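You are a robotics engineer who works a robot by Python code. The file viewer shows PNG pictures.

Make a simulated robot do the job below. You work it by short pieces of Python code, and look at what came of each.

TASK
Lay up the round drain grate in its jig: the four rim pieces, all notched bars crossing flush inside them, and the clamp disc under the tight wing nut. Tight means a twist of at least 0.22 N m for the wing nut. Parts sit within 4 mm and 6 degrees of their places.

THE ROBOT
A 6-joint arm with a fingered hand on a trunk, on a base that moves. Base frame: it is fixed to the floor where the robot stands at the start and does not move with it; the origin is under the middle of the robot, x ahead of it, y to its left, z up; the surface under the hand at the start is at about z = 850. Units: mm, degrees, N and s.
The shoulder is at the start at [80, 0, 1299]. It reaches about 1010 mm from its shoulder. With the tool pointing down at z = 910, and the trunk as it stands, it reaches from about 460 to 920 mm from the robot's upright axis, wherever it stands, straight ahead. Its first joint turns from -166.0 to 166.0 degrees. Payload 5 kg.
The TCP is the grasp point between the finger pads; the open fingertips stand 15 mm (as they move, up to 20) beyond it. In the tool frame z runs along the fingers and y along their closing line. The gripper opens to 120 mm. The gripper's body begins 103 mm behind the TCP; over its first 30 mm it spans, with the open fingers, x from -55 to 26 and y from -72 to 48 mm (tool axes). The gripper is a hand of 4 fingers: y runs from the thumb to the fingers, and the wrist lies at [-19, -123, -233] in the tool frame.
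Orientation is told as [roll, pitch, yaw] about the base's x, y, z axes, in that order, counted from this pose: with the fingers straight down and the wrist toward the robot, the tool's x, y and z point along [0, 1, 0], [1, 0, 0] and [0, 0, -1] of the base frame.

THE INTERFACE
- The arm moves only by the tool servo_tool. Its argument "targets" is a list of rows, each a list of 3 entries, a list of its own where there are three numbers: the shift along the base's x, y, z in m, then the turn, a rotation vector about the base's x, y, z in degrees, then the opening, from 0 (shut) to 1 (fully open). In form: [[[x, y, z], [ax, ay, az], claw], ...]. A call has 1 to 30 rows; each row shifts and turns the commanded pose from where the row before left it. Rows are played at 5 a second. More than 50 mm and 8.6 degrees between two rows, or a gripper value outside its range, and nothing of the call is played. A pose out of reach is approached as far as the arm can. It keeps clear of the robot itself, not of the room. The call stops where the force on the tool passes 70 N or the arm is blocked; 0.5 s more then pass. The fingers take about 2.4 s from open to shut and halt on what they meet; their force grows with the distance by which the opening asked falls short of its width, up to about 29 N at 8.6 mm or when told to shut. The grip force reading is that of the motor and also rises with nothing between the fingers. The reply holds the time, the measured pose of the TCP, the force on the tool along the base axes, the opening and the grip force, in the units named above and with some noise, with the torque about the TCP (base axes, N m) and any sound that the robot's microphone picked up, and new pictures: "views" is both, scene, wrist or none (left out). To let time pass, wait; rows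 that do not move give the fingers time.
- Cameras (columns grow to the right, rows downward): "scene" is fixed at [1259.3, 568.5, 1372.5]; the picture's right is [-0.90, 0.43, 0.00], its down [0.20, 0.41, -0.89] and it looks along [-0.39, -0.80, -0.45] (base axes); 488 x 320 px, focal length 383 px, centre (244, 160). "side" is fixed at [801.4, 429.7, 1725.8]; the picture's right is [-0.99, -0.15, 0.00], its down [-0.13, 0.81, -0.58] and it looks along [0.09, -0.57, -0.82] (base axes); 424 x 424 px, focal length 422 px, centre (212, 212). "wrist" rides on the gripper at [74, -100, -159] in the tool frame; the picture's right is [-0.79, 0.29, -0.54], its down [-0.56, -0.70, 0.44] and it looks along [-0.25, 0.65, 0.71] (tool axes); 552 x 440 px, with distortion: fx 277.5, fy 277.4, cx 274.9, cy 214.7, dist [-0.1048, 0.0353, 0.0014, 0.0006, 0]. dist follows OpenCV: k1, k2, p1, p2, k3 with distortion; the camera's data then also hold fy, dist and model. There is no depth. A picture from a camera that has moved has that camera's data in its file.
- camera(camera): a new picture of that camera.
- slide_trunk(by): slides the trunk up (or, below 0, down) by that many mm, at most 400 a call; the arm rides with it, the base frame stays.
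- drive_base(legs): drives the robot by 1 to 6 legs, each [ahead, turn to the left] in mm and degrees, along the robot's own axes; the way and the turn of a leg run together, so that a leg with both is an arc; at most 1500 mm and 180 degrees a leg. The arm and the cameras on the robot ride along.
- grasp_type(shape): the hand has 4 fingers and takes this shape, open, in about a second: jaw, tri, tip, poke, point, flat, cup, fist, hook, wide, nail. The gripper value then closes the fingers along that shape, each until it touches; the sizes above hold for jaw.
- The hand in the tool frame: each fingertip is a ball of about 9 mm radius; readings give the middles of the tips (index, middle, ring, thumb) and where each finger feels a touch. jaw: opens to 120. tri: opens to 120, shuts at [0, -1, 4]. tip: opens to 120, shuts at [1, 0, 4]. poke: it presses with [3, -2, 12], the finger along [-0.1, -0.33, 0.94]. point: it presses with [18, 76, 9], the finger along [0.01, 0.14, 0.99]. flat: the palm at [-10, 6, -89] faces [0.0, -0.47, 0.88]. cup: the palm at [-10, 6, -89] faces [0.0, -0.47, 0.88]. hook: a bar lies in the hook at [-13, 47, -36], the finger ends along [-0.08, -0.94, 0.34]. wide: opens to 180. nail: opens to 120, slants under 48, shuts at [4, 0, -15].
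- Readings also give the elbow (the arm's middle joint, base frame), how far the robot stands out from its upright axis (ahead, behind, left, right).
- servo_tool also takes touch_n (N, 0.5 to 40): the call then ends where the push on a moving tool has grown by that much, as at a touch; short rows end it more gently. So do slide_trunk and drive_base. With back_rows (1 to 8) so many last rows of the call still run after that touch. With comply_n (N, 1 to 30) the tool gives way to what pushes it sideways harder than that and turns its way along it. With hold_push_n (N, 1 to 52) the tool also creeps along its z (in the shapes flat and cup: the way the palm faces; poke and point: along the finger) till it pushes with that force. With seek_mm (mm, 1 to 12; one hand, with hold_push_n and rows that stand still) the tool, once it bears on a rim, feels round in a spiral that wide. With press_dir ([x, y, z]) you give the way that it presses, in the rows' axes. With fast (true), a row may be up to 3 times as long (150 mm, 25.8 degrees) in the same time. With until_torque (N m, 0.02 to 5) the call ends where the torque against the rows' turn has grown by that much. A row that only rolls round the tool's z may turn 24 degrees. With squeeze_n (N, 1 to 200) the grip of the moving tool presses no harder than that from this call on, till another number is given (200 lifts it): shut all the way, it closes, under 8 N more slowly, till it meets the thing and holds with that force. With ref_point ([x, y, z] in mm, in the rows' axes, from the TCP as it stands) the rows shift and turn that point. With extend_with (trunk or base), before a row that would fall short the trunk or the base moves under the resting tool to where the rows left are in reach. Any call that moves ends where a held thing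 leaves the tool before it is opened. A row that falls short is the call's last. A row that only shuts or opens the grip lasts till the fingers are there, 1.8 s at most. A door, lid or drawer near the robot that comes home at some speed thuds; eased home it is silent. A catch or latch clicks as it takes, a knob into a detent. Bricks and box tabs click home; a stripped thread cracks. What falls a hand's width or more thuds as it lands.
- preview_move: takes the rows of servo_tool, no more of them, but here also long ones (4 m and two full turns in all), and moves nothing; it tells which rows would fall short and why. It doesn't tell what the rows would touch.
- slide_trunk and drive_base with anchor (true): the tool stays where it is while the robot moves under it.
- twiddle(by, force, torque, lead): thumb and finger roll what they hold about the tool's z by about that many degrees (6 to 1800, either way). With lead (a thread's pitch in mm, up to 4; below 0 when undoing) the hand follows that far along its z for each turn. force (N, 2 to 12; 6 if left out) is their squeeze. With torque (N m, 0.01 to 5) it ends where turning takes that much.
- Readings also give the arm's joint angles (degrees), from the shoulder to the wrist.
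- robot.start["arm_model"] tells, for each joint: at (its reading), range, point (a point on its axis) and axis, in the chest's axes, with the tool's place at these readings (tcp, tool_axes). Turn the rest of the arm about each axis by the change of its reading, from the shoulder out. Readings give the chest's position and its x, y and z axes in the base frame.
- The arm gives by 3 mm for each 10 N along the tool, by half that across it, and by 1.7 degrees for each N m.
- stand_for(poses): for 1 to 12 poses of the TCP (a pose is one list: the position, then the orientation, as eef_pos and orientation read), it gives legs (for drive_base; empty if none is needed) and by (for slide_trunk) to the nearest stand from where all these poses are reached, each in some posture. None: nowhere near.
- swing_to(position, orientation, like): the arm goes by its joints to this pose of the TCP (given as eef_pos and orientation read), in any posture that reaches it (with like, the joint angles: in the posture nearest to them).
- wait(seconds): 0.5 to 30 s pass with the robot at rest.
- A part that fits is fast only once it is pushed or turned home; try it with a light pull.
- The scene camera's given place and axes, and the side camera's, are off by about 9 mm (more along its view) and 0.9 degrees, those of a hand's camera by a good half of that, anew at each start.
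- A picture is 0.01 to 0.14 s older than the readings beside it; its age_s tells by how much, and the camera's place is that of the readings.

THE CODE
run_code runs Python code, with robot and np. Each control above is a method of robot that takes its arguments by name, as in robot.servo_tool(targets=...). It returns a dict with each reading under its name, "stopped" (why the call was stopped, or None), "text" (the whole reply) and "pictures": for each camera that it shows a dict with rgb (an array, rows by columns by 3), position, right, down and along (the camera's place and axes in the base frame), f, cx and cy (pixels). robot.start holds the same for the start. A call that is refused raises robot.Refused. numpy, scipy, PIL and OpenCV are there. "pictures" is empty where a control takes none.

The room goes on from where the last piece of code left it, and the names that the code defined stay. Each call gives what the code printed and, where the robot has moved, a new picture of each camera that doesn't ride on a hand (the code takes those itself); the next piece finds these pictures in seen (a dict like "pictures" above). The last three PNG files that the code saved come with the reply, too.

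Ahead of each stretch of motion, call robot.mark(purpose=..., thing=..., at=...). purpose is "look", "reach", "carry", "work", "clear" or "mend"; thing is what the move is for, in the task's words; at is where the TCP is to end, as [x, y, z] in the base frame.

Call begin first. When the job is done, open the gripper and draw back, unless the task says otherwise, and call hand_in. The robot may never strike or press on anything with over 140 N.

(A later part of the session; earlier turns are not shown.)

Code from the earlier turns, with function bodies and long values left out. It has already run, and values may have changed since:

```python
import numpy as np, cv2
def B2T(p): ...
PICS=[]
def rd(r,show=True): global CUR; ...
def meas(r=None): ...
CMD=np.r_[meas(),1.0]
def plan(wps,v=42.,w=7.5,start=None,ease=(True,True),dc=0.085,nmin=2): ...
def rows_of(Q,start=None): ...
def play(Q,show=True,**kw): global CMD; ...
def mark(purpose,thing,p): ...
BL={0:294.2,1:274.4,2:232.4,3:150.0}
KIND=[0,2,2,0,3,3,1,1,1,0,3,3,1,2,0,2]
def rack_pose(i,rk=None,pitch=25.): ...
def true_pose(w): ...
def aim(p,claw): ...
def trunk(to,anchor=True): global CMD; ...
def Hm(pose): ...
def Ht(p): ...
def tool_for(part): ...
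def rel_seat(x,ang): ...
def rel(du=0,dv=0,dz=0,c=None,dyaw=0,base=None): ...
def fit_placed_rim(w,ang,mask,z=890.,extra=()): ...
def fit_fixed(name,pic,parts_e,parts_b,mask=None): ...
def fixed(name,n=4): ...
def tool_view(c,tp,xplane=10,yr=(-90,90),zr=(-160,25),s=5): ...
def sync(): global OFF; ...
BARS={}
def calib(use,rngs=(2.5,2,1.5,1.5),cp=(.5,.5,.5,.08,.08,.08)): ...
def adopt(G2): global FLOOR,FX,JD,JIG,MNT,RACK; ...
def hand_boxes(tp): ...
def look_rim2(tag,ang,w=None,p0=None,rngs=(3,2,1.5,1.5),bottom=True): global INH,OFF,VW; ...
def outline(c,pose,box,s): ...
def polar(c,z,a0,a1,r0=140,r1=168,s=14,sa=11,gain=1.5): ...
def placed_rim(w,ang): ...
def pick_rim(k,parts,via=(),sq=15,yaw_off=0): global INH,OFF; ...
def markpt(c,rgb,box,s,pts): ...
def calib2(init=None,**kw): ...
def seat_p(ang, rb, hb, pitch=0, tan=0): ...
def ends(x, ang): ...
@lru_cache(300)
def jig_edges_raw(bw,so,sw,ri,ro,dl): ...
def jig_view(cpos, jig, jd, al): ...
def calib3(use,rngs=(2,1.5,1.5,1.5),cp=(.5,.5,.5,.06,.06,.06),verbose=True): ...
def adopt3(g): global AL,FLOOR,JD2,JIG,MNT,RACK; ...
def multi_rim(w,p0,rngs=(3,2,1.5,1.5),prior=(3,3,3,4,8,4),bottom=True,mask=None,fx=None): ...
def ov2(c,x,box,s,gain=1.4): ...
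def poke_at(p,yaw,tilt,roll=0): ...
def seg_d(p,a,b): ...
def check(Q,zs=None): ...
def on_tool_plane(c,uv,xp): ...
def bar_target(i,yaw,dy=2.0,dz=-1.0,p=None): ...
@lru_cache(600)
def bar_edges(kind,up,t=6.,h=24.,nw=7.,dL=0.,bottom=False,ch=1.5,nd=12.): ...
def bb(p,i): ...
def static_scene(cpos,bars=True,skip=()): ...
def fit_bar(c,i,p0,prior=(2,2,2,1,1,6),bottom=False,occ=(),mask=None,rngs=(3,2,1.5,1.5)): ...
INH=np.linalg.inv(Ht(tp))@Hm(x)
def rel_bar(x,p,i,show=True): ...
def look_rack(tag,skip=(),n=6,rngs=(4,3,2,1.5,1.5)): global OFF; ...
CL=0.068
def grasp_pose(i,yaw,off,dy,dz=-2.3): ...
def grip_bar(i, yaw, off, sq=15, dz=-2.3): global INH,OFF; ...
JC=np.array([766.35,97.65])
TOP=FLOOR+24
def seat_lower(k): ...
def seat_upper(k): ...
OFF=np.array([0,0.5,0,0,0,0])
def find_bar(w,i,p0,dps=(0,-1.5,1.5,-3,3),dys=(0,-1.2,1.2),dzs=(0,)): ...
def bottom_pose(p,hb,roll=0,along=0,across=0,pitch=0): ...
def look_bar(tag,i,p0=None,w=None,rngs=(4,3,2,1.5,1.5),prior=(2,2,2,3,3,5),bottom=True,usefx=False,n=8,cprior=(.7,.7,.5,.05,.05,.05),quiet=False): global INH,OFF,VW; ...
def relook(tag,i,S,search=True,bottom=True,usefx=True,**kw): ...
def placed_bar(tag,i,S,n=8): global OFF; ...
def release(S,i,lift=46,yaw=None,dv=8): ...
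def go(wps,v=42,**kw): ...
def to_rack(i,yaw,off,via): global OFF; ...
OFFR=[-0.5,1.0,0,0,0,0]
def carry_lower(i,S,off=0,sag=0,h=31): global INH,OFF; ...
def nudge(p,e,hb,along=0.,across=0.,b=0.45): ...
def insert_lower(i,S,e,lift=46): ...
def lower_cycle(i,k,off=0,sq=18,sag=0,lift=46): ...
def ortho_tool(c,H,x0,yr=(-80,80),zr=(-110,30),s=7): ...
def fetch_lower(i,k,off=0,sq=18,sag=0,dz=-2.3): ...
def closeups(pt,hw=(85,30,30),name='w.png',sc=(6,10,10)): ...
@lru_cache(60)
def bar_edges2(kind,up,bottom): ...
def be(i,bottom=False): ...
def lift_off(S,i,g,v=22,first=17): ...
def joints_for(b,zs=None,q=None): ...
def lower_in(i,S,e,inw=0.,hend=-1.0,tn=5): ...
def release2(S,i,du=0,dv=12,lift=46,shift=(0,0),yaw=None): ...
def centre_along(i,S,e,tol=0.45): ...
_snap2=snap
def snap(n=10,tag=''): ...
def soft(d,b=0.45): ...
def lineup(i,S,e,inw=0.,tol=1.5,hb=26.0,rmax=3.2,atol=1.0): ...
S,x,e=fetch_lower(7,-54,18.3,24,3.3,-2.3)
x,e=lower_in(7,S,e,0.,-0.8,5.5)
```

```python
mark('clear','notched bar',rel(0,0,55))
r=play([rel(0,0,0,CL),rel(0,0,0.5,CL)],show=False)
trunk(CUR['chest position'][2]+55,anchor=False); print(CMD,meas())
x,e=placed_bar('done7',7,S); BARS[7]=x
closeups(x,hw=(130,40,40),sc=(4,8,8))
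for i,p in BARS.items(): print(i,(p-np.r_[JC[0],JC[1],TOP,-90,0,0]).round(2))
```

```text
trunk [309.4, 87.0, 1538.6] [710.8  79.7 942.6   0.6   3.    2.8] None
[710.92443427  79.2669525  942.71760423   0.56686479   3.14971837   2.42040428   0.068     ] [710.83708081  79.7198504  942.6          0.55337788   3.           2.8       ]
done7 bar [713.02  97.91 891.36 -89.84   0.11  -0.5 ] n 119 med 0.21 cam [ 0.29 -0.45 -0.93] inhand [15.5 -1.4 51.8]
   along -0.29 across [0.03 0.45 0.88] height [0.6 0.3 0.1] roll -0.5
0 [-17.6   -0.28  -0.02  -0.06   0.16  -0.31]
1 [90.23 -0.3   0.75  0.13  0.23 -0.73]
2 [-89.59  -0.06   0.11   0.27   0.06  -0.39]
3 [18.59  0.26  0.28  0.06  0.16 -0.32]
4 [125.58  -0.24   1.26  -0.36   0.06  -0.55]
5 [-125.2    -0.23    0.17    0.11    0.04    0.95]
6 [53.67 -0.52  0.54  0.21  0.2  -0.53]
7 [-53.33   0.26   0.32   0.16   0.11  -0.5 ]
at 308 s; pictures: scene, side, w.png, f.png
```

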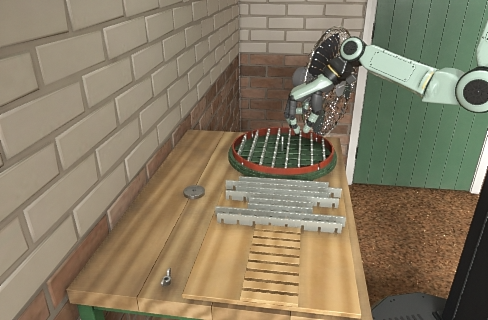

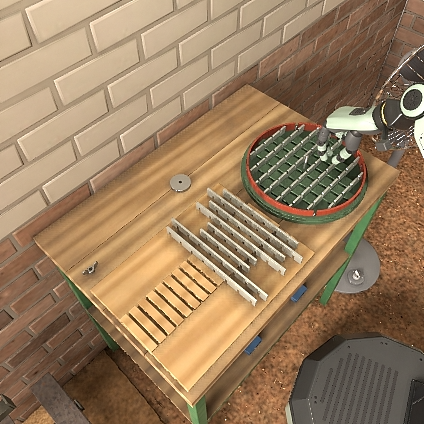

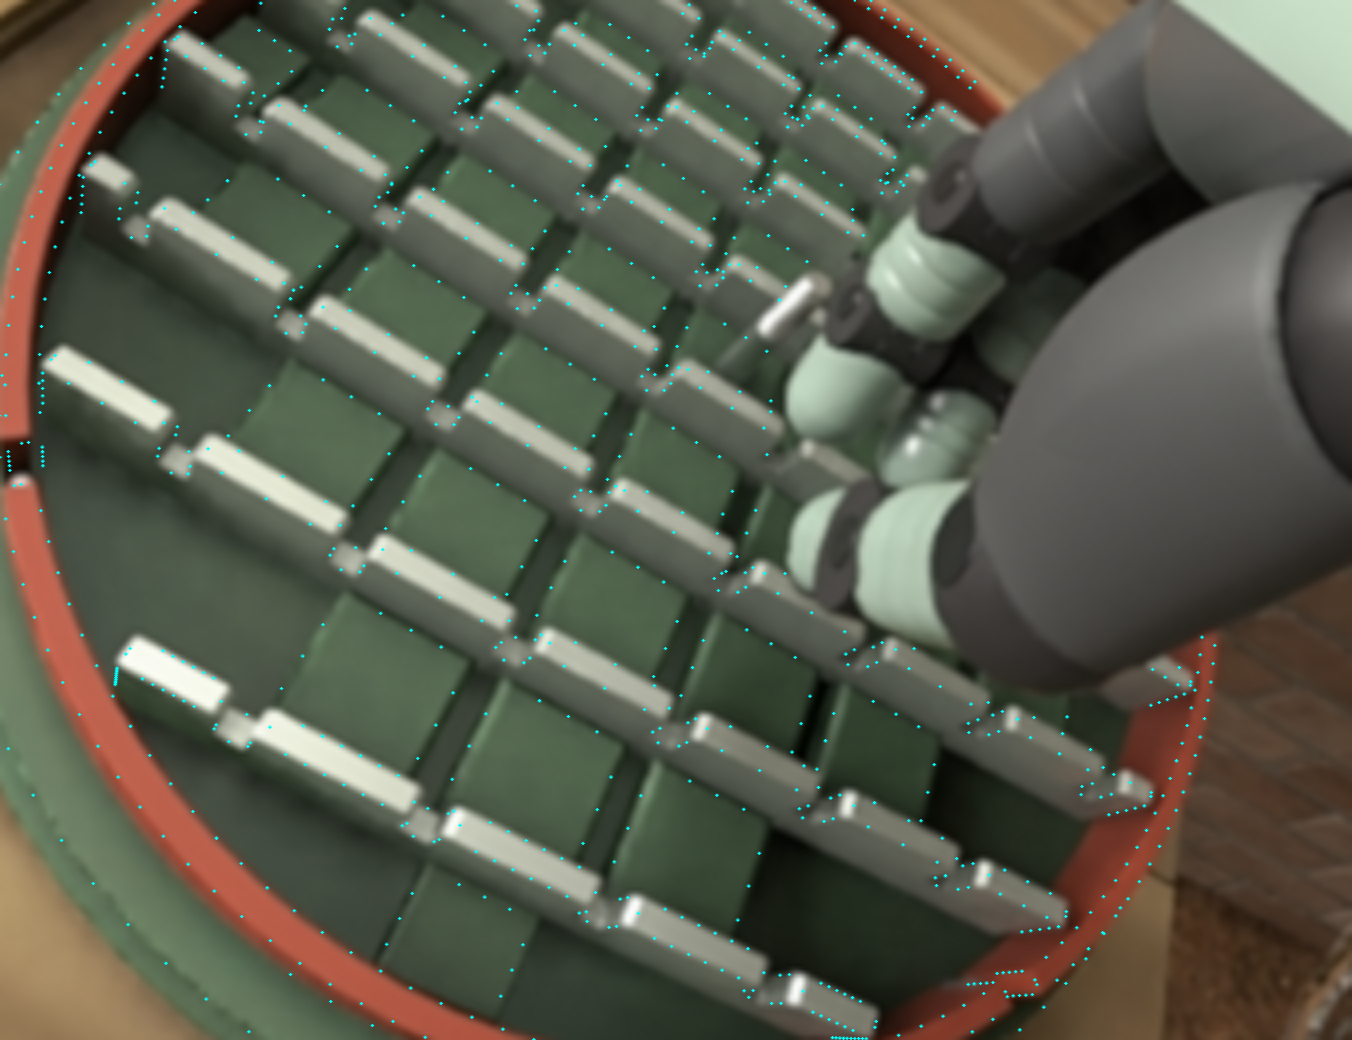

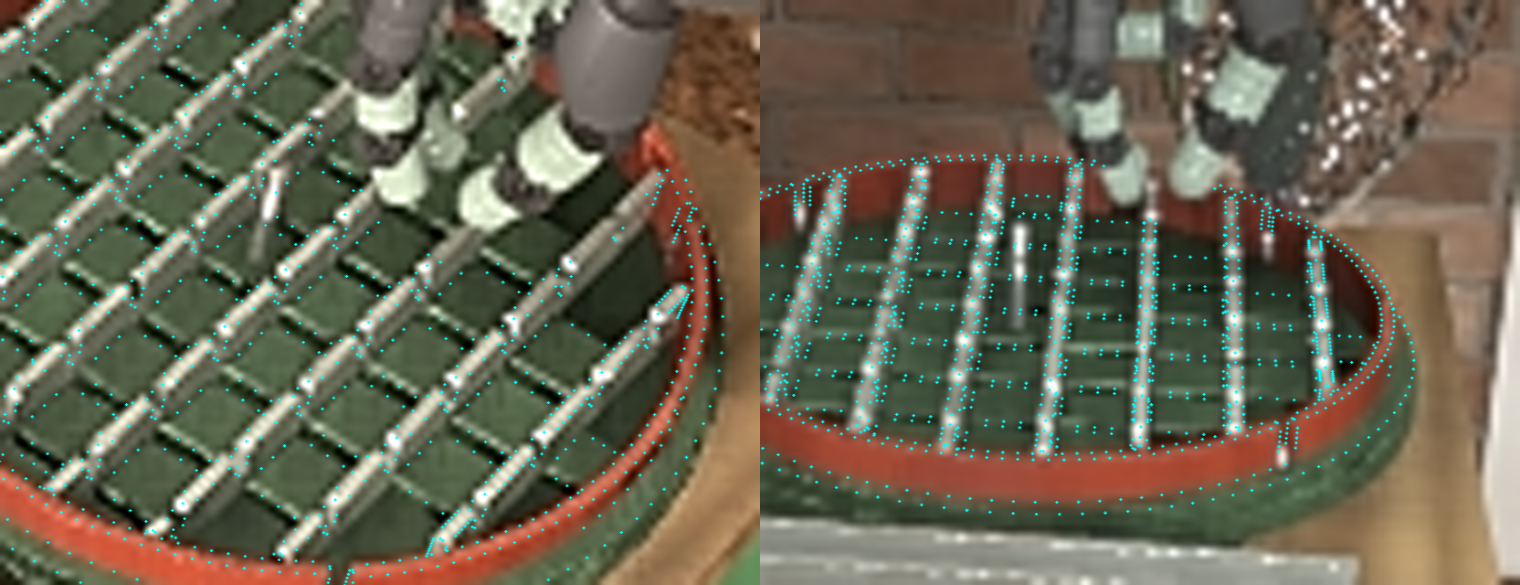

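```python
def chk_pose(b,zs=None):
    Q=plan([np.r_[b[:6],CMD[6]]],v=42,ease=(False,False))
    return joints_for(b,zs), check(Q[-1:],zs)
for b in ([751,305,885,-90,0,0],[751,430,885,-90,0,0],[766,8,902,-90,5,0],[784,80,902,-90,5,0],[766,-29,902,-90,5,0],[766,223,902,-90,5,0],[751,480,885,90,0,0],[766,152,902,90,5,0],[784,116,902,90,5,0],[748,116,902,90,5,0],[766,223,902,90,5,0]):
    q,e_,el,wr=joints_for(b); H=Ht(np.array(b,float)); cam=H[:3,:3]@[74,-100,-159]+H[:3,3]
    print(b,q,e_,'elbow',el,'wrist',wr,'cam',cam.round(0))
```

```text
[751, 305, 885, -90, 0, 0] [  -1.   14.    0.   77.  -35. -102.  105.] 0.0 elbow [ 410.  315. 1153.] wrist [ 732.  428. 1118.] cam [ 825.  405. 1044.]
[751, 430, 885, -90, 0, 0] [ -14.   23.    0.   64.  -32. -106.  119.] 0.0 elbow [ 447.  373. 1178.] wrist [ 732.  553. 1118.] cam [ 825.  530. 1044.]
[766, 8, 902, -90, 5, 0] [ 33.  14.   0.  77. -41. -81.  78.] 0.0 elbow [ 417.  236. 1154.] wrist [ 747.  151. 1123.] cam [ 840.  121. 1052.]
[784, 80, 902, -90, 5, 0] [ 24.  15.   0.  76. -42. -87.  85.] 0.0 elbow [ 426.  256. 1156.] wrist [ 765.  223. 1123.] cam [ 858.  193. 1052.]
[766, -29, 902, -90, 5, 0] [ 37.  16.   0.  75. -40. -78.  75.] 0.0 elbow [ 424.  223. 1158.] wrist [ 747.  114. 1123.] cam [ 840.   84. 1052.]
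[766, 223, 902, -90, 5, 0] [  6.  13.   0.  78. -42. -99.  97.] 0.0 elbow [ 413.  297. 1152.] wrist [ 747.  366. 1123.] cam [ 840.  336. 1052.]
[751, 480, 885, 90, 0, 0] [  8.  17.   0.  72.  37. -83. -82.] 0.0 elbow [ 436.  298. 1160.] wrist [ 770.  357. 1118.] cam [ 677.  380. 1044.]
[766, 152, 902, 90, 5, 0] [  46.   29.    0.   54.   37. -103. -116.] 0.0 elbow [ 490.  163. 1203.] wrist [ 785.    9. 1123.] cam [ 692.   39. 1052.]
[784, 116, 902, 90, 5, 0] [  48.   37.    0.   40.   36.  -99. -121.] 0.0 elbow [ 523.  133. 1238.] wrist [ 803.  -27. 1123.] cam [ 710.    3. 1052.]
[748, 116, 902, 90, 5, 0] [  50.   30.    0.   53.   36. -105. -119.] 0.0 elbow [ 484.  147. 1205.] wrist [ 767.  -27. 1123.] cam [ 674.    3. 1052.]
[766, 223, 902, 90, 5, 0] [  39.   24.    0.   63.   40. -101. -108.] 0.0 elbow [ 470.  200. 1182.] wrist [ 785.   80. 1123.] cam [ 692.  110. 1052.]
at 308 s; pictures: none, as the robot has not moved
```

```python
def reach_upper(i,yaw,off):
    global OFFR
    c=CMD.copy(); p=rack_pose(i); s=np.sign(yaw); zt=max(948,c[2]+3) if c[1]<JC[1]+40 else max(936,c[2]+2)
    OFFR=[0,0.5,0,0,0,0]
    if abs(c[3]-yaw)>20: via=[[c[0]*.5+(p[0]+off)*.5,c[1]*.5+p[1]*.5,zt,(c[3]+yaw)/2,0,0],[p[0]+off,p[1]-22,936,yaw-4*s,0,0]]
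    elif p[1]-c[1]>170: via=[[c[0]*.5+(p[0]+off)*.5,c[1]*.55+p[1]*.45,zt,yaw,0,0],[p[0]+off,p[1]-28,934,yaw,0,0]]
    else: via=[[p[0]+off,p[1]-28,934,yaw,0,0]]
    to_rack(i,yaw,off,via)
def carry_upper(i,S,yaw,off=0,sag=0,h=31):
    global OFF,INH
    s=np.sign(yaw); gx=np.linalg.inv(INH)[:3,3]
    INH=INH@Hm([*gx,0,0,0])@Hm([0,0,0,-0.4,-sag*np.sign(off),-2.8*s])@Hm([*(-gx),0,0,0])
    c0=CMD.copy(); OFF=np.array([0.2,0.3,0,0,0,0]); g=aim(tool_for(bottom_pose(S,h,-1.0*s)),0); mark('carry','notched bar',rel(0,0,12-h,base=g))
    k=S[1]-JC[1]; zt=960 if k<30 else 938
    Q0=[rel(0,-0.5*s,1.5),rel(0,-0.8*s,6),rel(0,-0.8*s,15)]
    up=rel(0,-4,40,base=c0); m=0.5*(c0+g)
    if k<-10: wp=[up,np.r_[m[0],max(m[1],JC[1]+70),zt,g[3],g[4]*.7,g[5]*.7,0],np.r_[g[0],min(JC[1]-4,g[1]+40) if k<-30 else JC[1]-6,zt-1,g[3:]],rel(0,0,14 if k<-30 else 24,base=g),g]
    else: wp=[up,np.r_[m[0],m[1]+10,zt if k>30 else 948,g[3],g[4]*.7,g[5]*.7,0],rel(0,4,12,base=g),g]
    Q=np.vstack([Q0,plan(wp,start=Q0[-1],v=42)])
    pv=robot.preview_move(targets=rows_of(Q[:30]))['text']; assert pv.startswith('every'),pv
    print(check(Q)); r=play(Q,show=False); assert not r['stopped'],r['stopped']
    return relook('over%d'%i,i,S,dps=(0,-1.5,1.5,-3,3),dys=(0,-1.5,1.5))
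reach_upper(15,-90,0)
x=grip_bar(15,-90,0,sq=18,dz=-1.3)
closeups(x,hw=(130,40,40),sc=(4,8,8))
```

```text
n 16 q4min 80 q6min -107 arm-over-bench 179 fan 82 err 0.0
hover [ 0.43 -0.44 17.52 -0.43  0.35  0.29] cam [-0.57  0.04  0.18] 1394 0.29 thumb [-0.3, -13.6, 2.8]
down [-0.36  0.79  0.43  0.16 -0.21  0.11] F [ 0.4 -0.7  1.2] None
t 315.3 pose [751.87, 304.77, 884.8, -90.15, -0.3, 0.0] err [0.6, -0.09, -0.85, -0.16, 0.05, 0.29] F [0.8, -0.9, -0.2] M [-0.05, 0.02, 0.03] gap 4.7 ff 18.0 tips [11.4, 10.2, 4.4] [0.2, -8.9, 2.3] ['mean force: [0.23, 0.13, -0.15]', 'touch: [[11.4, 4.1, 3.5], [-11.9, 3.8, 3.5], -, [0.4, -0.4, 3.3]]']
grip15 bar [751.21 304.01 887.21  -0.05  -0.     3.83] n 58 med 0.26 cam [-0.67  0.31 -0.97] inhand [ 0.1  1.1 -1.8]
at 315 s; pictures: scene, side, w.png
```

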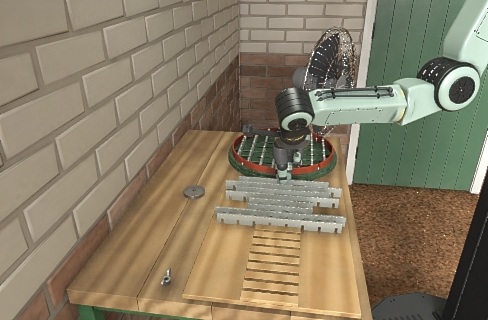

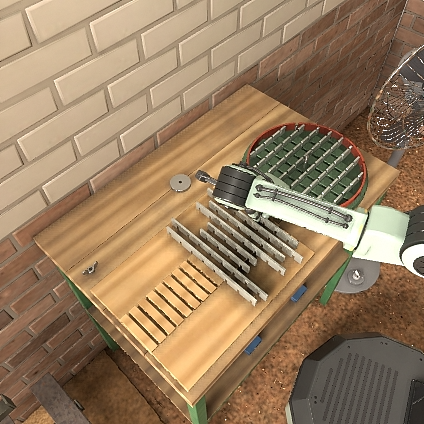

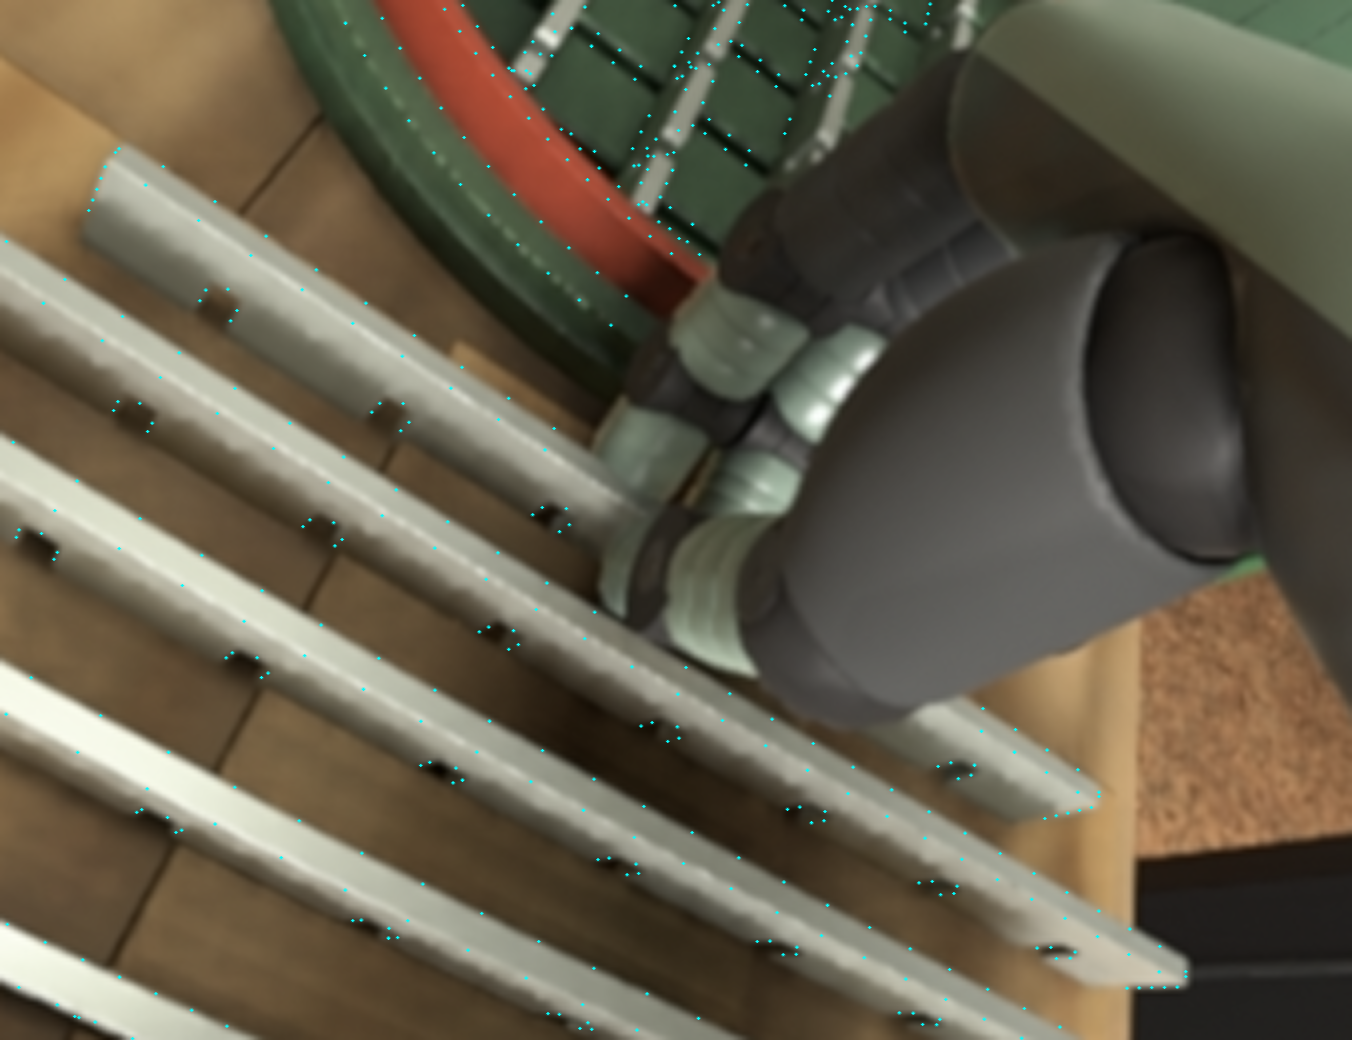

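```python
def carry_upper(i,S,yaw,x,off=0,sag=0,h=31,rollin=5.3):
    global OFF,INH
    s=np.sign(yaw); gx=np.linalg.inv(INH)[:3,3]
    INH=INH@Hm([*gx,0,0,0])@Hm([0,0,0,-0.4,-sag*np.sign(off),-rollin*s-x[5]])@Hm([*(-gx),0,0,0])
    c0=CMD.copy(); OFF=np.array([0.2,0.3,0,0,0,0]); g=aim(tool_for(bottom_pose(S,h,-1.0*s)),0); mark('carry','notched bar',rel(0,0,12-h,base=g))
    k=S[1]-JC[1]; zt=960 if k<30 else 938
    Q0=[rel(0,-0.5*s,1.5),rel(0,-0.8*s,6),rel(0,-0.8*s,15)]
    up=rel(0,-4,40,base=c0); m=0.5*(c0+g)
    if k<-10: wp=[up,np.r_[m[0],max(m[1],JC[1]+70),zt,g[3],g[4]*.7,g[5]*.7,0],np.r_[g[0],min(JC[1]-4,g[1]+40) if k<-30 else JC[1]-6,zt-1,g[3:]],rel(0,0,14 if k<-30 else 24,base=g),g]
    else: wp=[up,np.r_[m[0],m[1]+10,zt if k>30 else 948,g[3],g[4]*.7,g[5]*.7,0],rel(0,4,12,base=g),g]
    Q=np.vstack([Q0,plan(wp,start=Q0[-1],v=42)])
    pv=robot.preview_move(targets=rows_of(Q[:30]))['text']; assert pv.startswith('every'),pv
    print(check(Q)); r=play(Q,show=False); assert not r['stopped'],r['stopped']
    return relook('over%d'%i,i,S,dps=(0,-1.5,1.5,-3,3),dys=(0,-1.5,1.5))
def seatU(k): 
    S=seat_upper(k); S[0]+=0.25; S[1]-=0.1; return S
S=seatU(-90); x,e=carry_upper(15,S,-90,x)
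print(CMD,CUR['fingertips']); closeups(x,hw=(130,40,40),sc=(4,8,8))
```

```text
n 14 q4min 77 q6min -108 arm-over-bench 163 fan 45 err 0.0
over15 bar [765.32   6.07 923.06  -0.9   -0.59   3.32] n 77 med 0.23 cam [ 0.2  -0.47  0.09] inhand [ 0.4  2.  -1.3]
   along -0.98 across [ 1.69 -0.09 -1.87] height [30.9 32.1 33.3] roll 3.3
[766.25313843   7.79901028 920.23343649 -89.70868405   4.16947586   0.11147006   0.        ] [[11.4, 10.2, 4.4], [-11.5, 9.3, 4.5], [-33.0, -4.8, -78.7], [-0.5, -8.7, 2.1]]
at 319 s; pictures: scene, side, w.png, f.png
```

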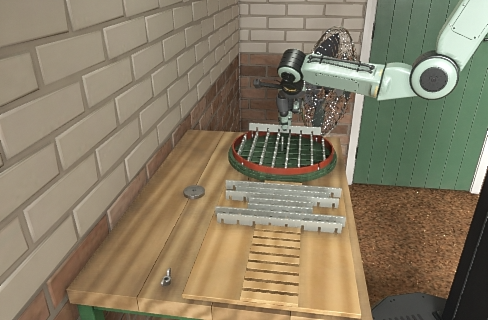

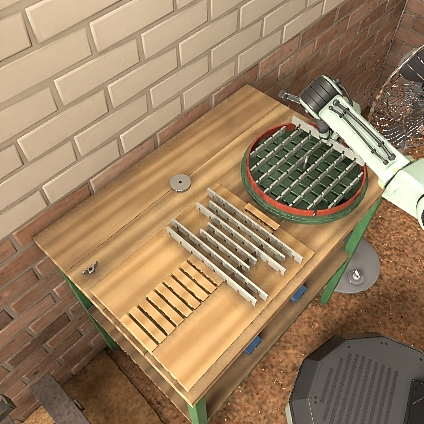

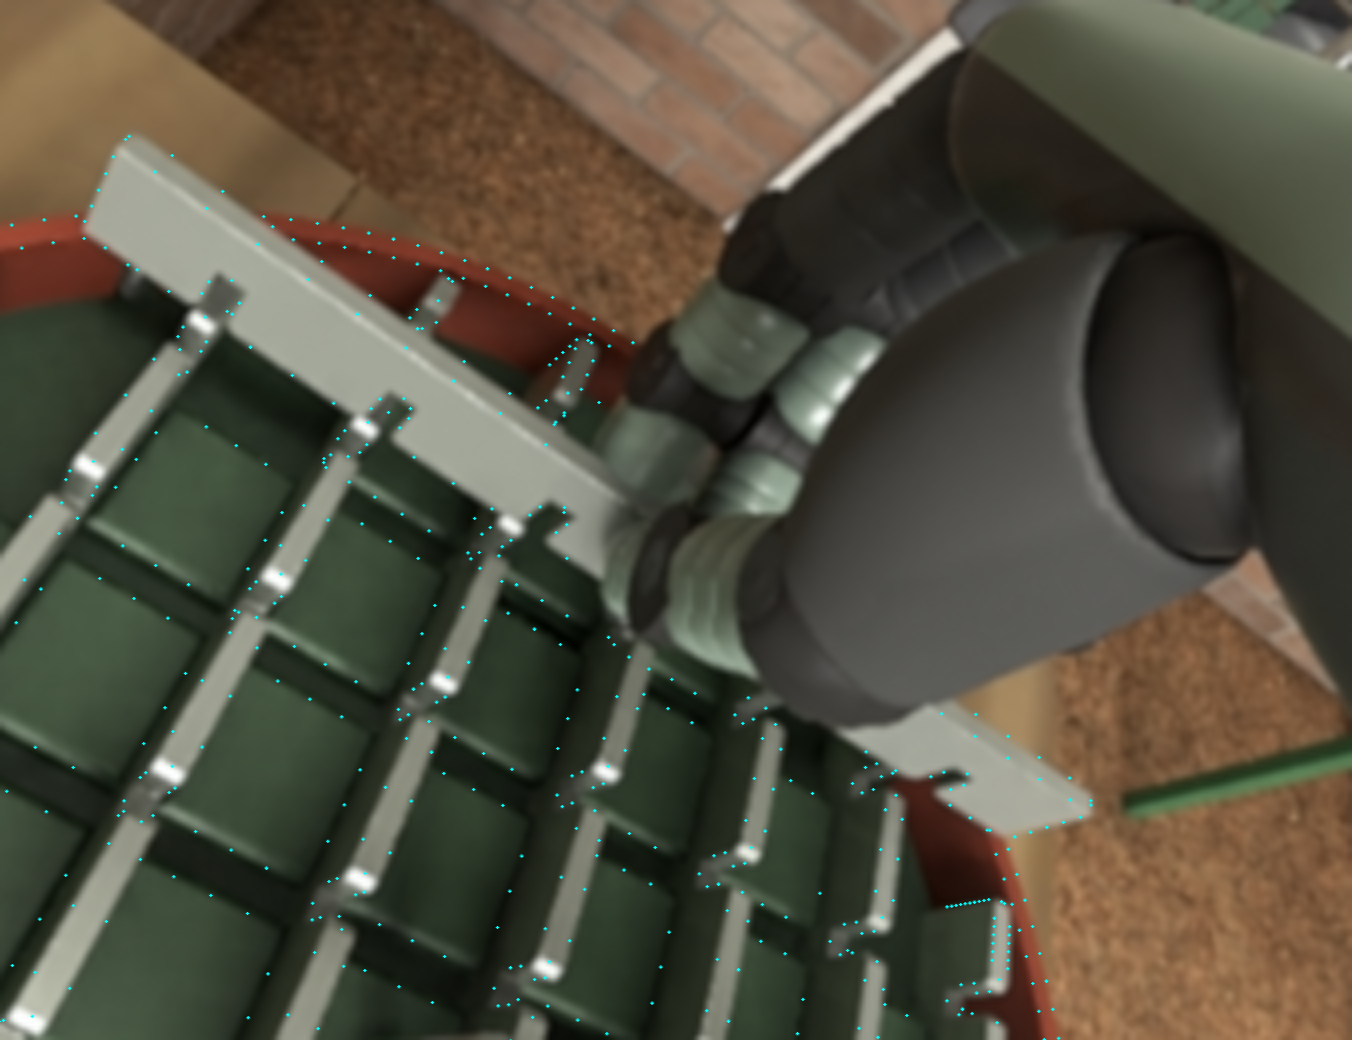

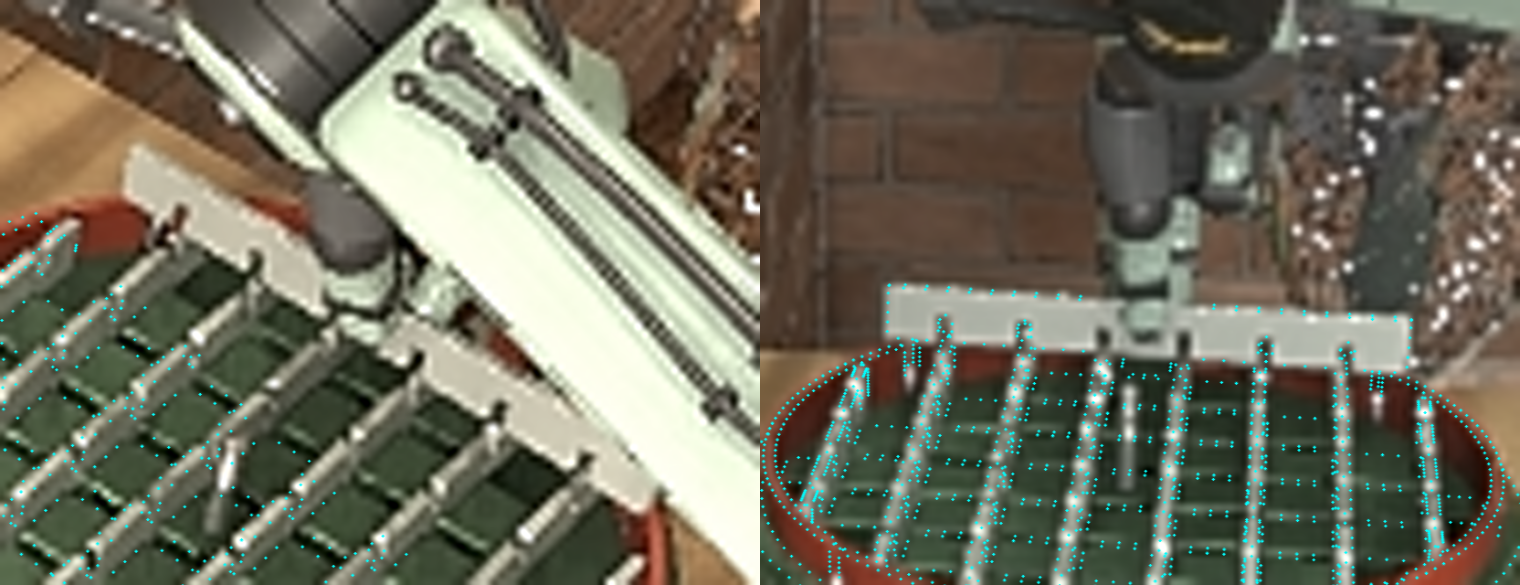

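```python
def lineupU(i,S,e,tol=1.3,atol=1.1,rmax=2.6,hb=26.5,pmax=0.7):
    L=BL[KIND[i]]/2
    ok=lambda e: abs(e['along'])<atol and np.abs(e['across']).max()<tol and abs(e['roll'])<rmax and abs(e['pitch'])<pmax
    for k in range(3):
        if ok(e): break
        a=e['along']; c=e['across'][1]
        if abs(e['roll'])>rmax-.6 or abs(e['pitch'])>0.4:
            g=aim(tool_for(bottom_pose(S,hb,np.clip(e['roll'],-.8,.8),a-soft(a),c-soft(c,.3),0)),0)
        else: g=nudge(S,e,hb-.7+abs(np.radians(e['pitch']))*L,0,0)
        play(plan([g],v=2.5,w=1.6,nmin=2),show=False); x,e=relook('line%d'%i,i,S,dps=(0,-1,1),dys=(0,))
    assert ok(e)
    return e
e=lineupU(15,S,e)
g1=nudge(S,e,min(e['h'][1],25.5)-0.5); g2=nudge(S,e,14.0)
r=play(plan([g1,g2],v=4.0,nmin=3),touch_n=4,show=False); print(r['stopped'],B2T(r['contact_force']).round(1)); x,e=relook('low15',15,S,dps=(0,-1,1),dys=(0,))
closeups(x,hw=(130,40,40),sc=(4,8,8)); print(CMD)
```

```text
line15 bar [768.15   7.49 914.92   0.09  -0.39   0.62] n 76 med 0.25 cam [-0.89 -0.55 -0.09] inhand [ 0.2  1.8 -1.4]
   along 1.74 across [-0.02  0.2   0.42] height [23.1 23.9 24.7] roll 0.6
line15 bar [767.77   7.74 918.1    0.    -0.2    0.6 ] n 77 med 0.24 cam [-0.65 -0.56 -0.23] inhand [ 0.4  1.9 -1.2]
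   along 1.29 across [0.4  0.44 0.48] height [26.7 27.1 27.5] roll 0.6
line15 bar [767.39   7.23 917.63   0.05  -0.34   0.75] n 77 med 0.25 cam [-0.2  -0.13  0.3 ] inhand [ 0.3  2.  -1.2]
   along 0.97 across [-0.14 -0.    0.13] height [25.9 26.6 27.3] roll 0.7
None [ 0.8 -0.2 -0.9]
low15 bar [766.33   7.41 905.6    0.01  -0.42   0.85] n 64 med 0.23 cam [-0.44 -1.16 -0.2 ] inhand [ 0.3  1.7 -1.6]
   along -0.06 across [0.16 0.21 0.27] height [13.7 14.6 15.4] roll 0.8
[764.97182335   8.50956484 903.90014443 -88.78695945   6.68525701  -0.52018682   0.        ]
at 323 s; pictures: scene, side, w.png, f.png
```

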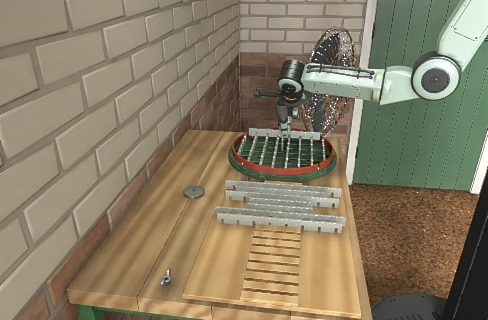

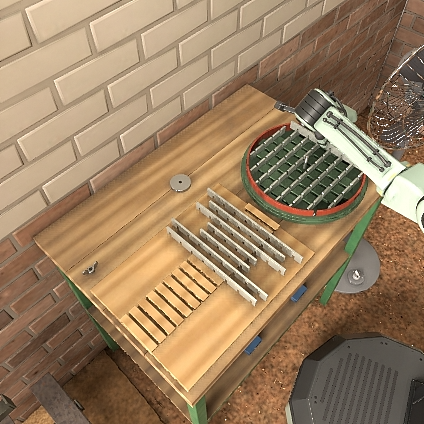

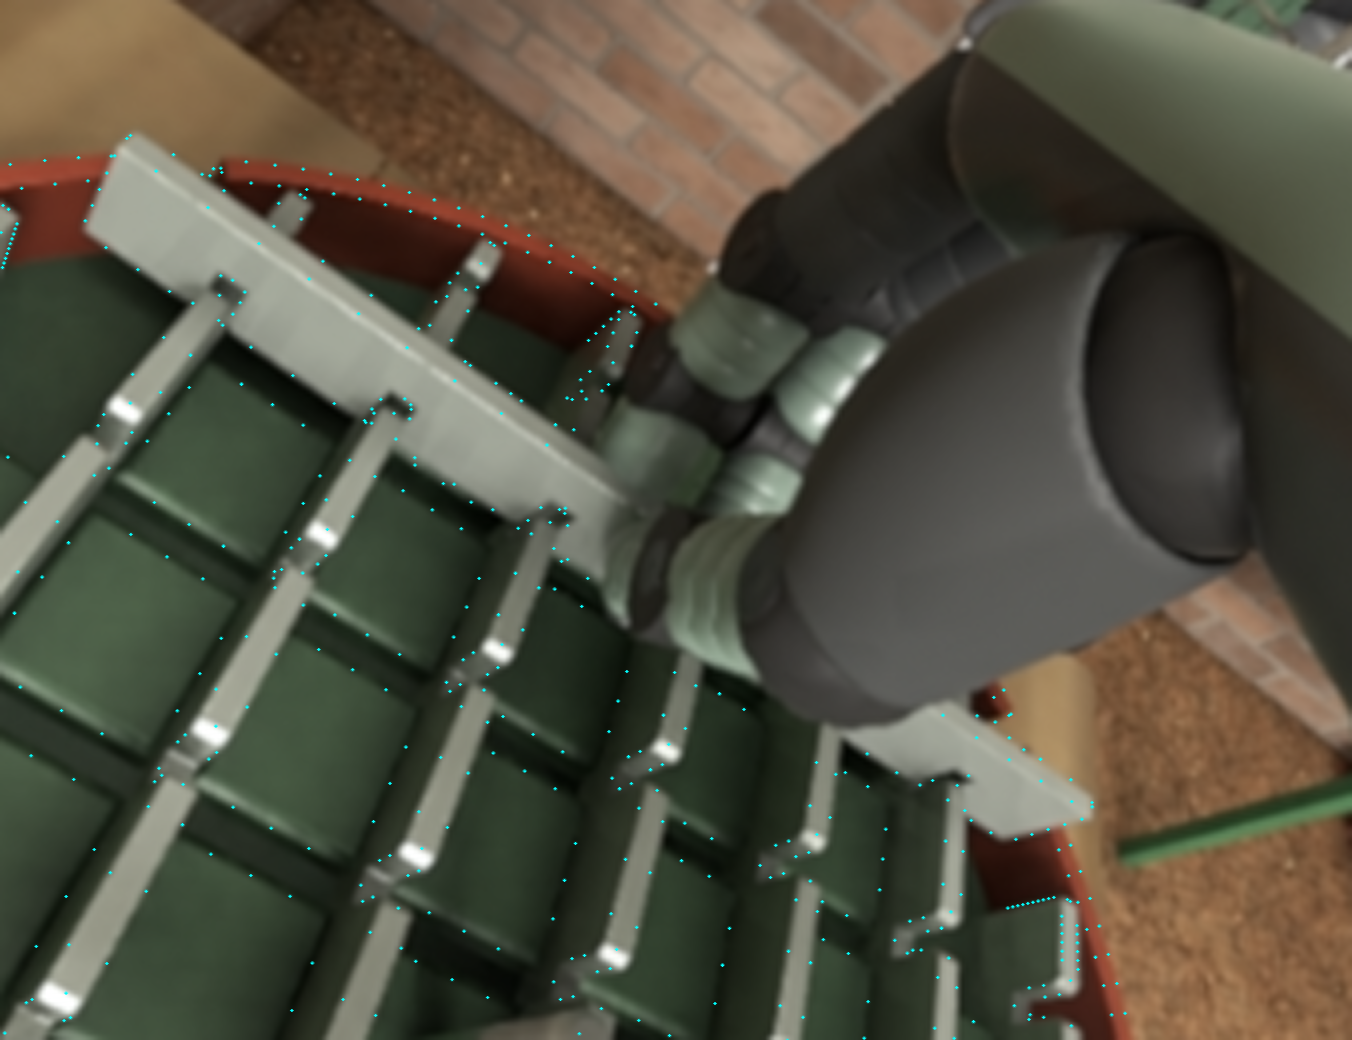

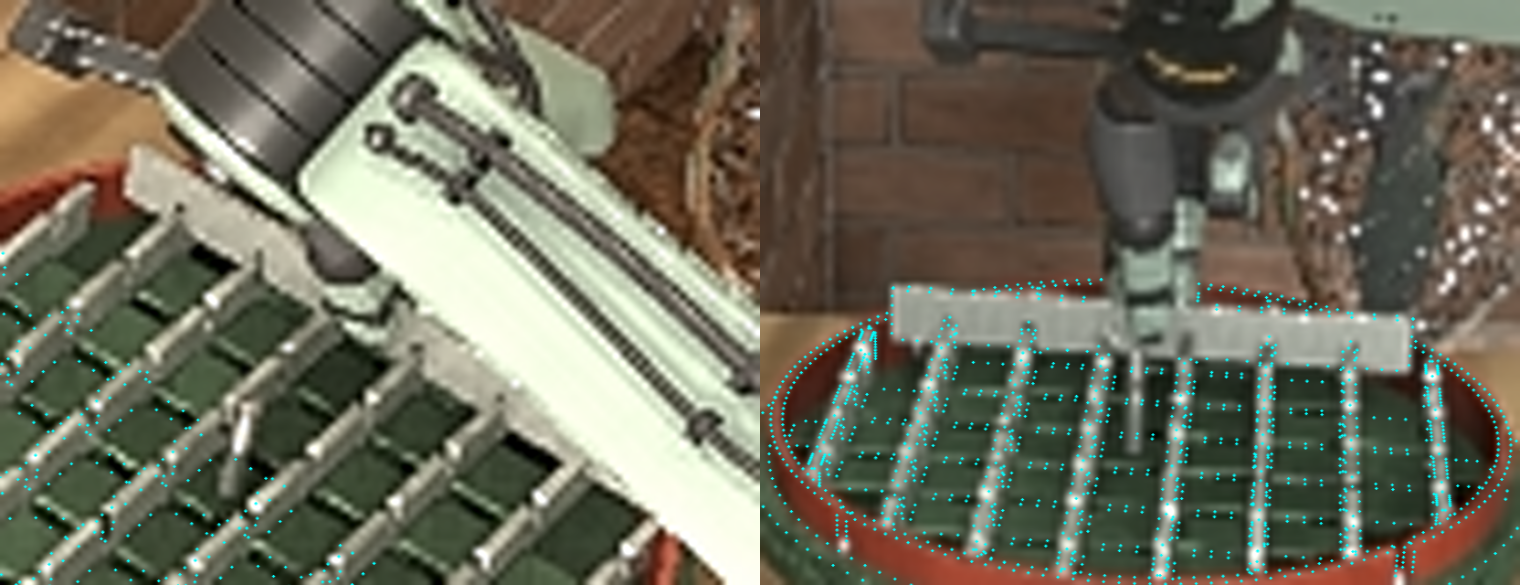

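```python
g2=nudge(S,e,9.0)
r=play(plan([g2],v=1.8,nmin=3,ease=(False,True)),touch_n=3.5,show=False); print(r['stopped'],B2T(r['contact_force']).round(1),[l for l in r['text'].split('\n') if 'touch' in l]); x,e=relook('in15',15,S,dps=(0,-1,1),dys=(0,))
closeups(x,hw=(130,40,40),sc=(4,8,8)); print(CMD)
```

```text
stopped in row 5: the force on the tool changed by as much as was asked; the commanded pose now lies on the row's line, as far along as the tool got [-0.3 -0.4 -2.1] ['touch: [[10.9, 4.1, 5.2], [-10.9, 3.1, 3.0], -, [0.1, -2.1, 3.2]]']
in15 bar [766.91   7.04 903.37  -0.07   0.54   0.19] n 70 med 0.27 cam [-0.3   0.1  -0.02] inhand [ 0.4  1.3 -1.7]
   along 0.12 across [-0.32 -0.43 -0.54] height [13.4 12.3 11.2] roll 0.2
[765.91253945   8.6897592  901.6        -88.94662212   6.8         -0.1          0.        ]
at 325 s; pictures: scene, side, w.png, f.png
```

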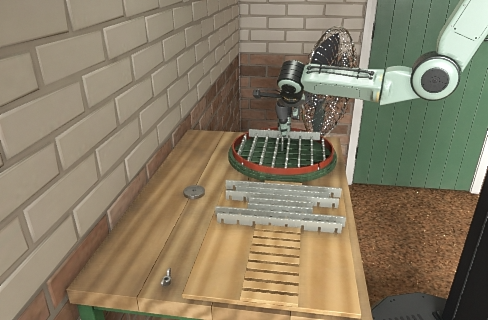

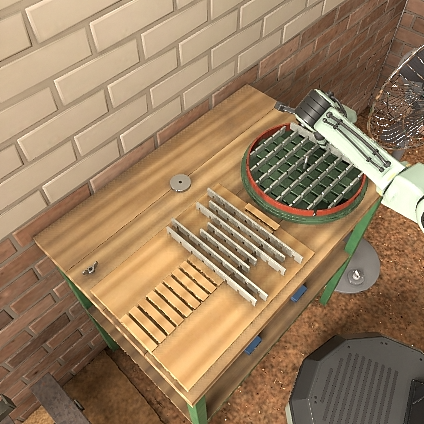

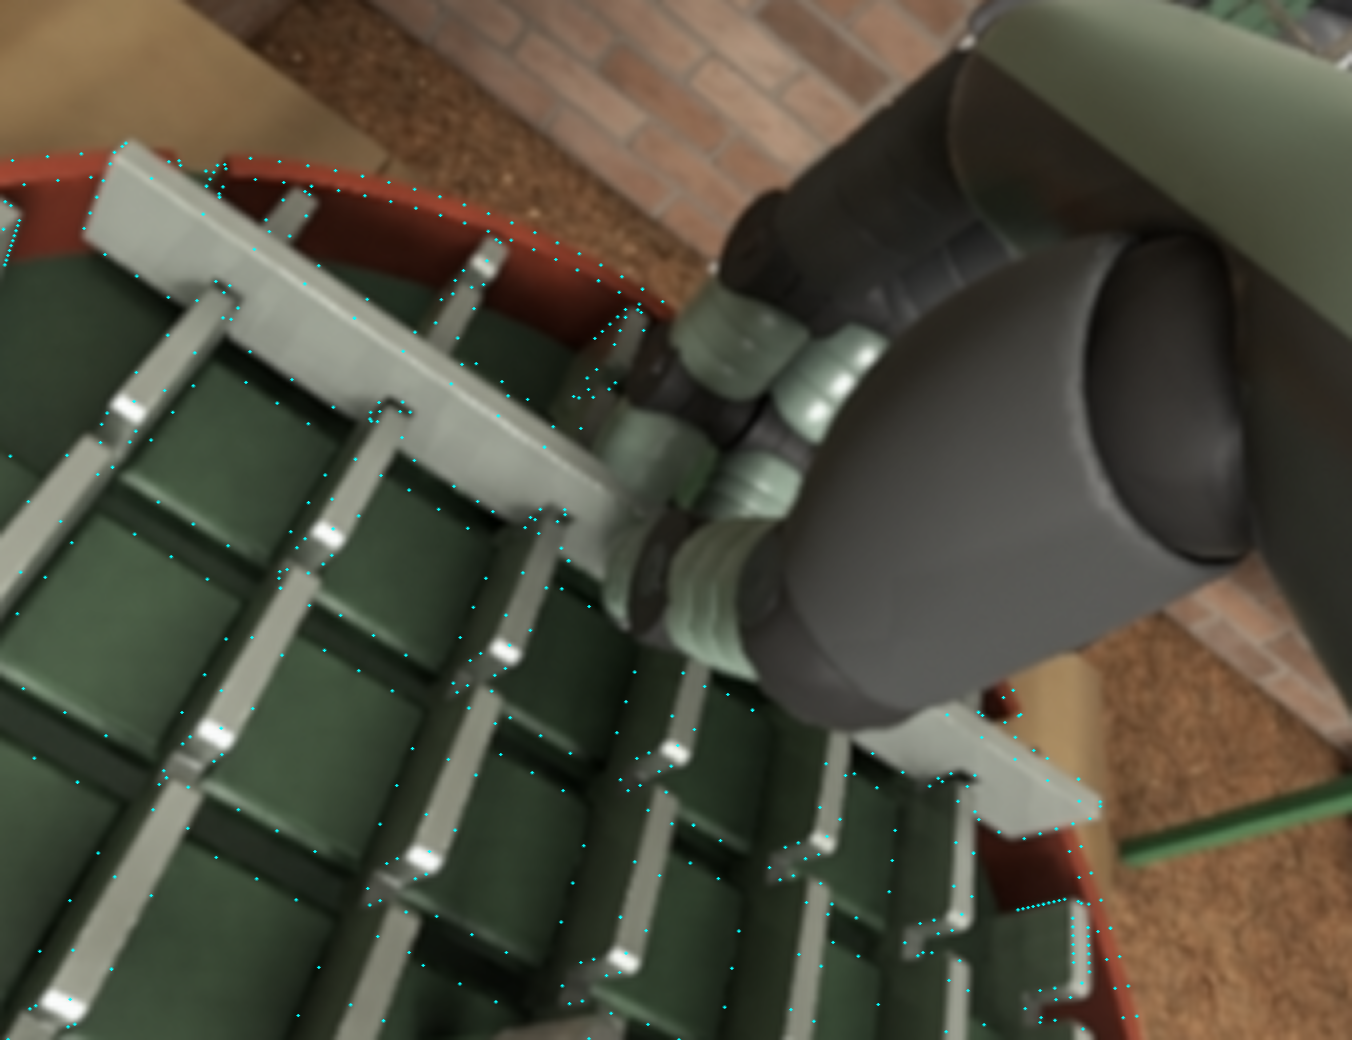

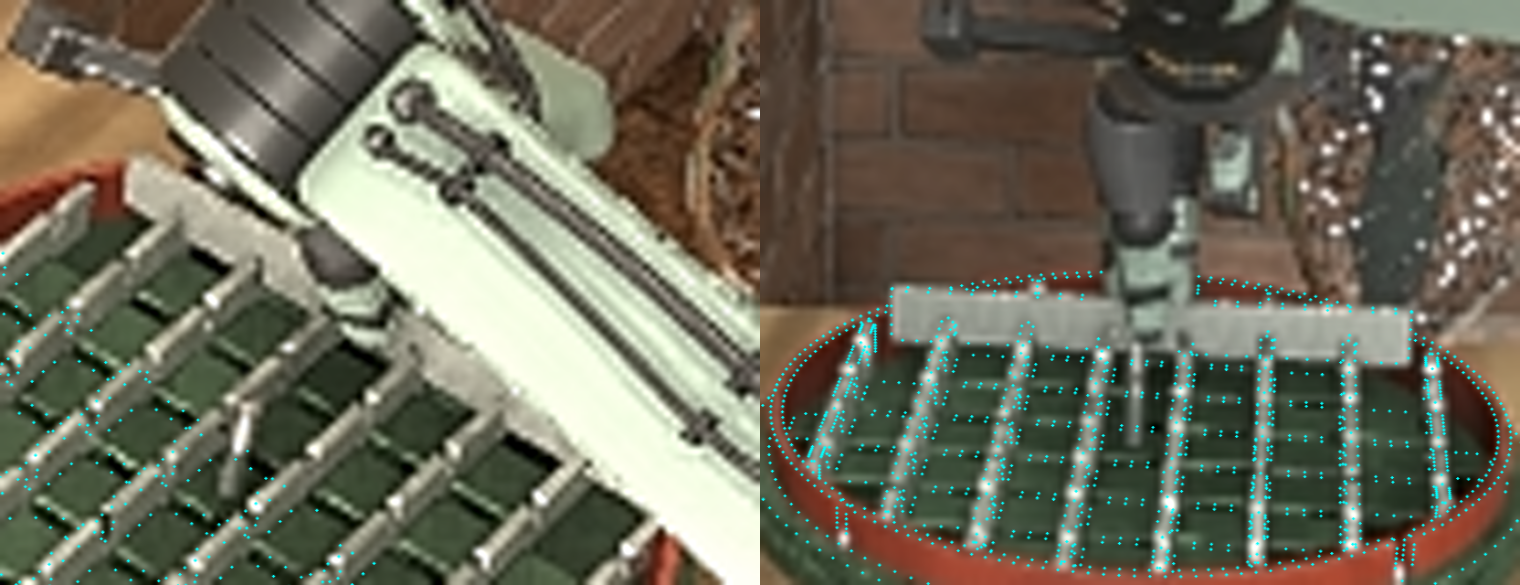

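```python
mark('work','notched bar',CMD)
r=play([rel(0,0,0,CL),rel(0,0,0,CL)])
def seat_look(tag,i,S,hs=(0,5,10.5),n=8):
    w=snap(n,tag); best=None
    for h in hs:
        p0=S.copy(); p0[2]+=h
        x=look_bar(tag,i,p0=p0,w=w,rngs=(4,3,2,1.5,1.25),bottom=False,usefx=True,prior=(2,2,3,.7,1.5,3),quiet=True)
        sc=w['nb']*np.exp(-w['mb']*2)
        if best is None or sc>best[0]: best=(sc,x)
    x=look_bar(tag,i,p0=best[1],w=w,rngs=(2,1.5,1.25),bottom=False,usefx=True,prior=(2,2,3,.7,1.5,3)); return x,rel_bar(x,S,i)
x,e=seat_look('drop15',15,S)
closeups(x,hw=(130,40,40),sc=(4,8,8))
```

```text
t 325.5 pose [766.89, 8.14, 901.5, -89.05, 6.8, -0.1] err [0.98, -0.55, -0.1, -0.1, 0.0, -0.0] F [1.0, 0.8, -0.1] M [0.05, 0.01, 0.03] gap 7.1 ff 0.0 tips [11.4, 11.3, 4.0] [0.6, -9.6, 3.7] ['mean force: [0.47, 0.18, -0.22]']
drop15 bar [766.6    6.7  891.67  -0.25  -0.24   4.32] n 45 med 0.27 cam [-0.18  0.1   0.27] inhand [ 0.9  0.2 10. ]
   along 0.14 across [1.43 0.96 0.49] height [0.2 0.7 1.2] roll 4.3
at 326 s; pictures: scene, side, w.png, f.png
```

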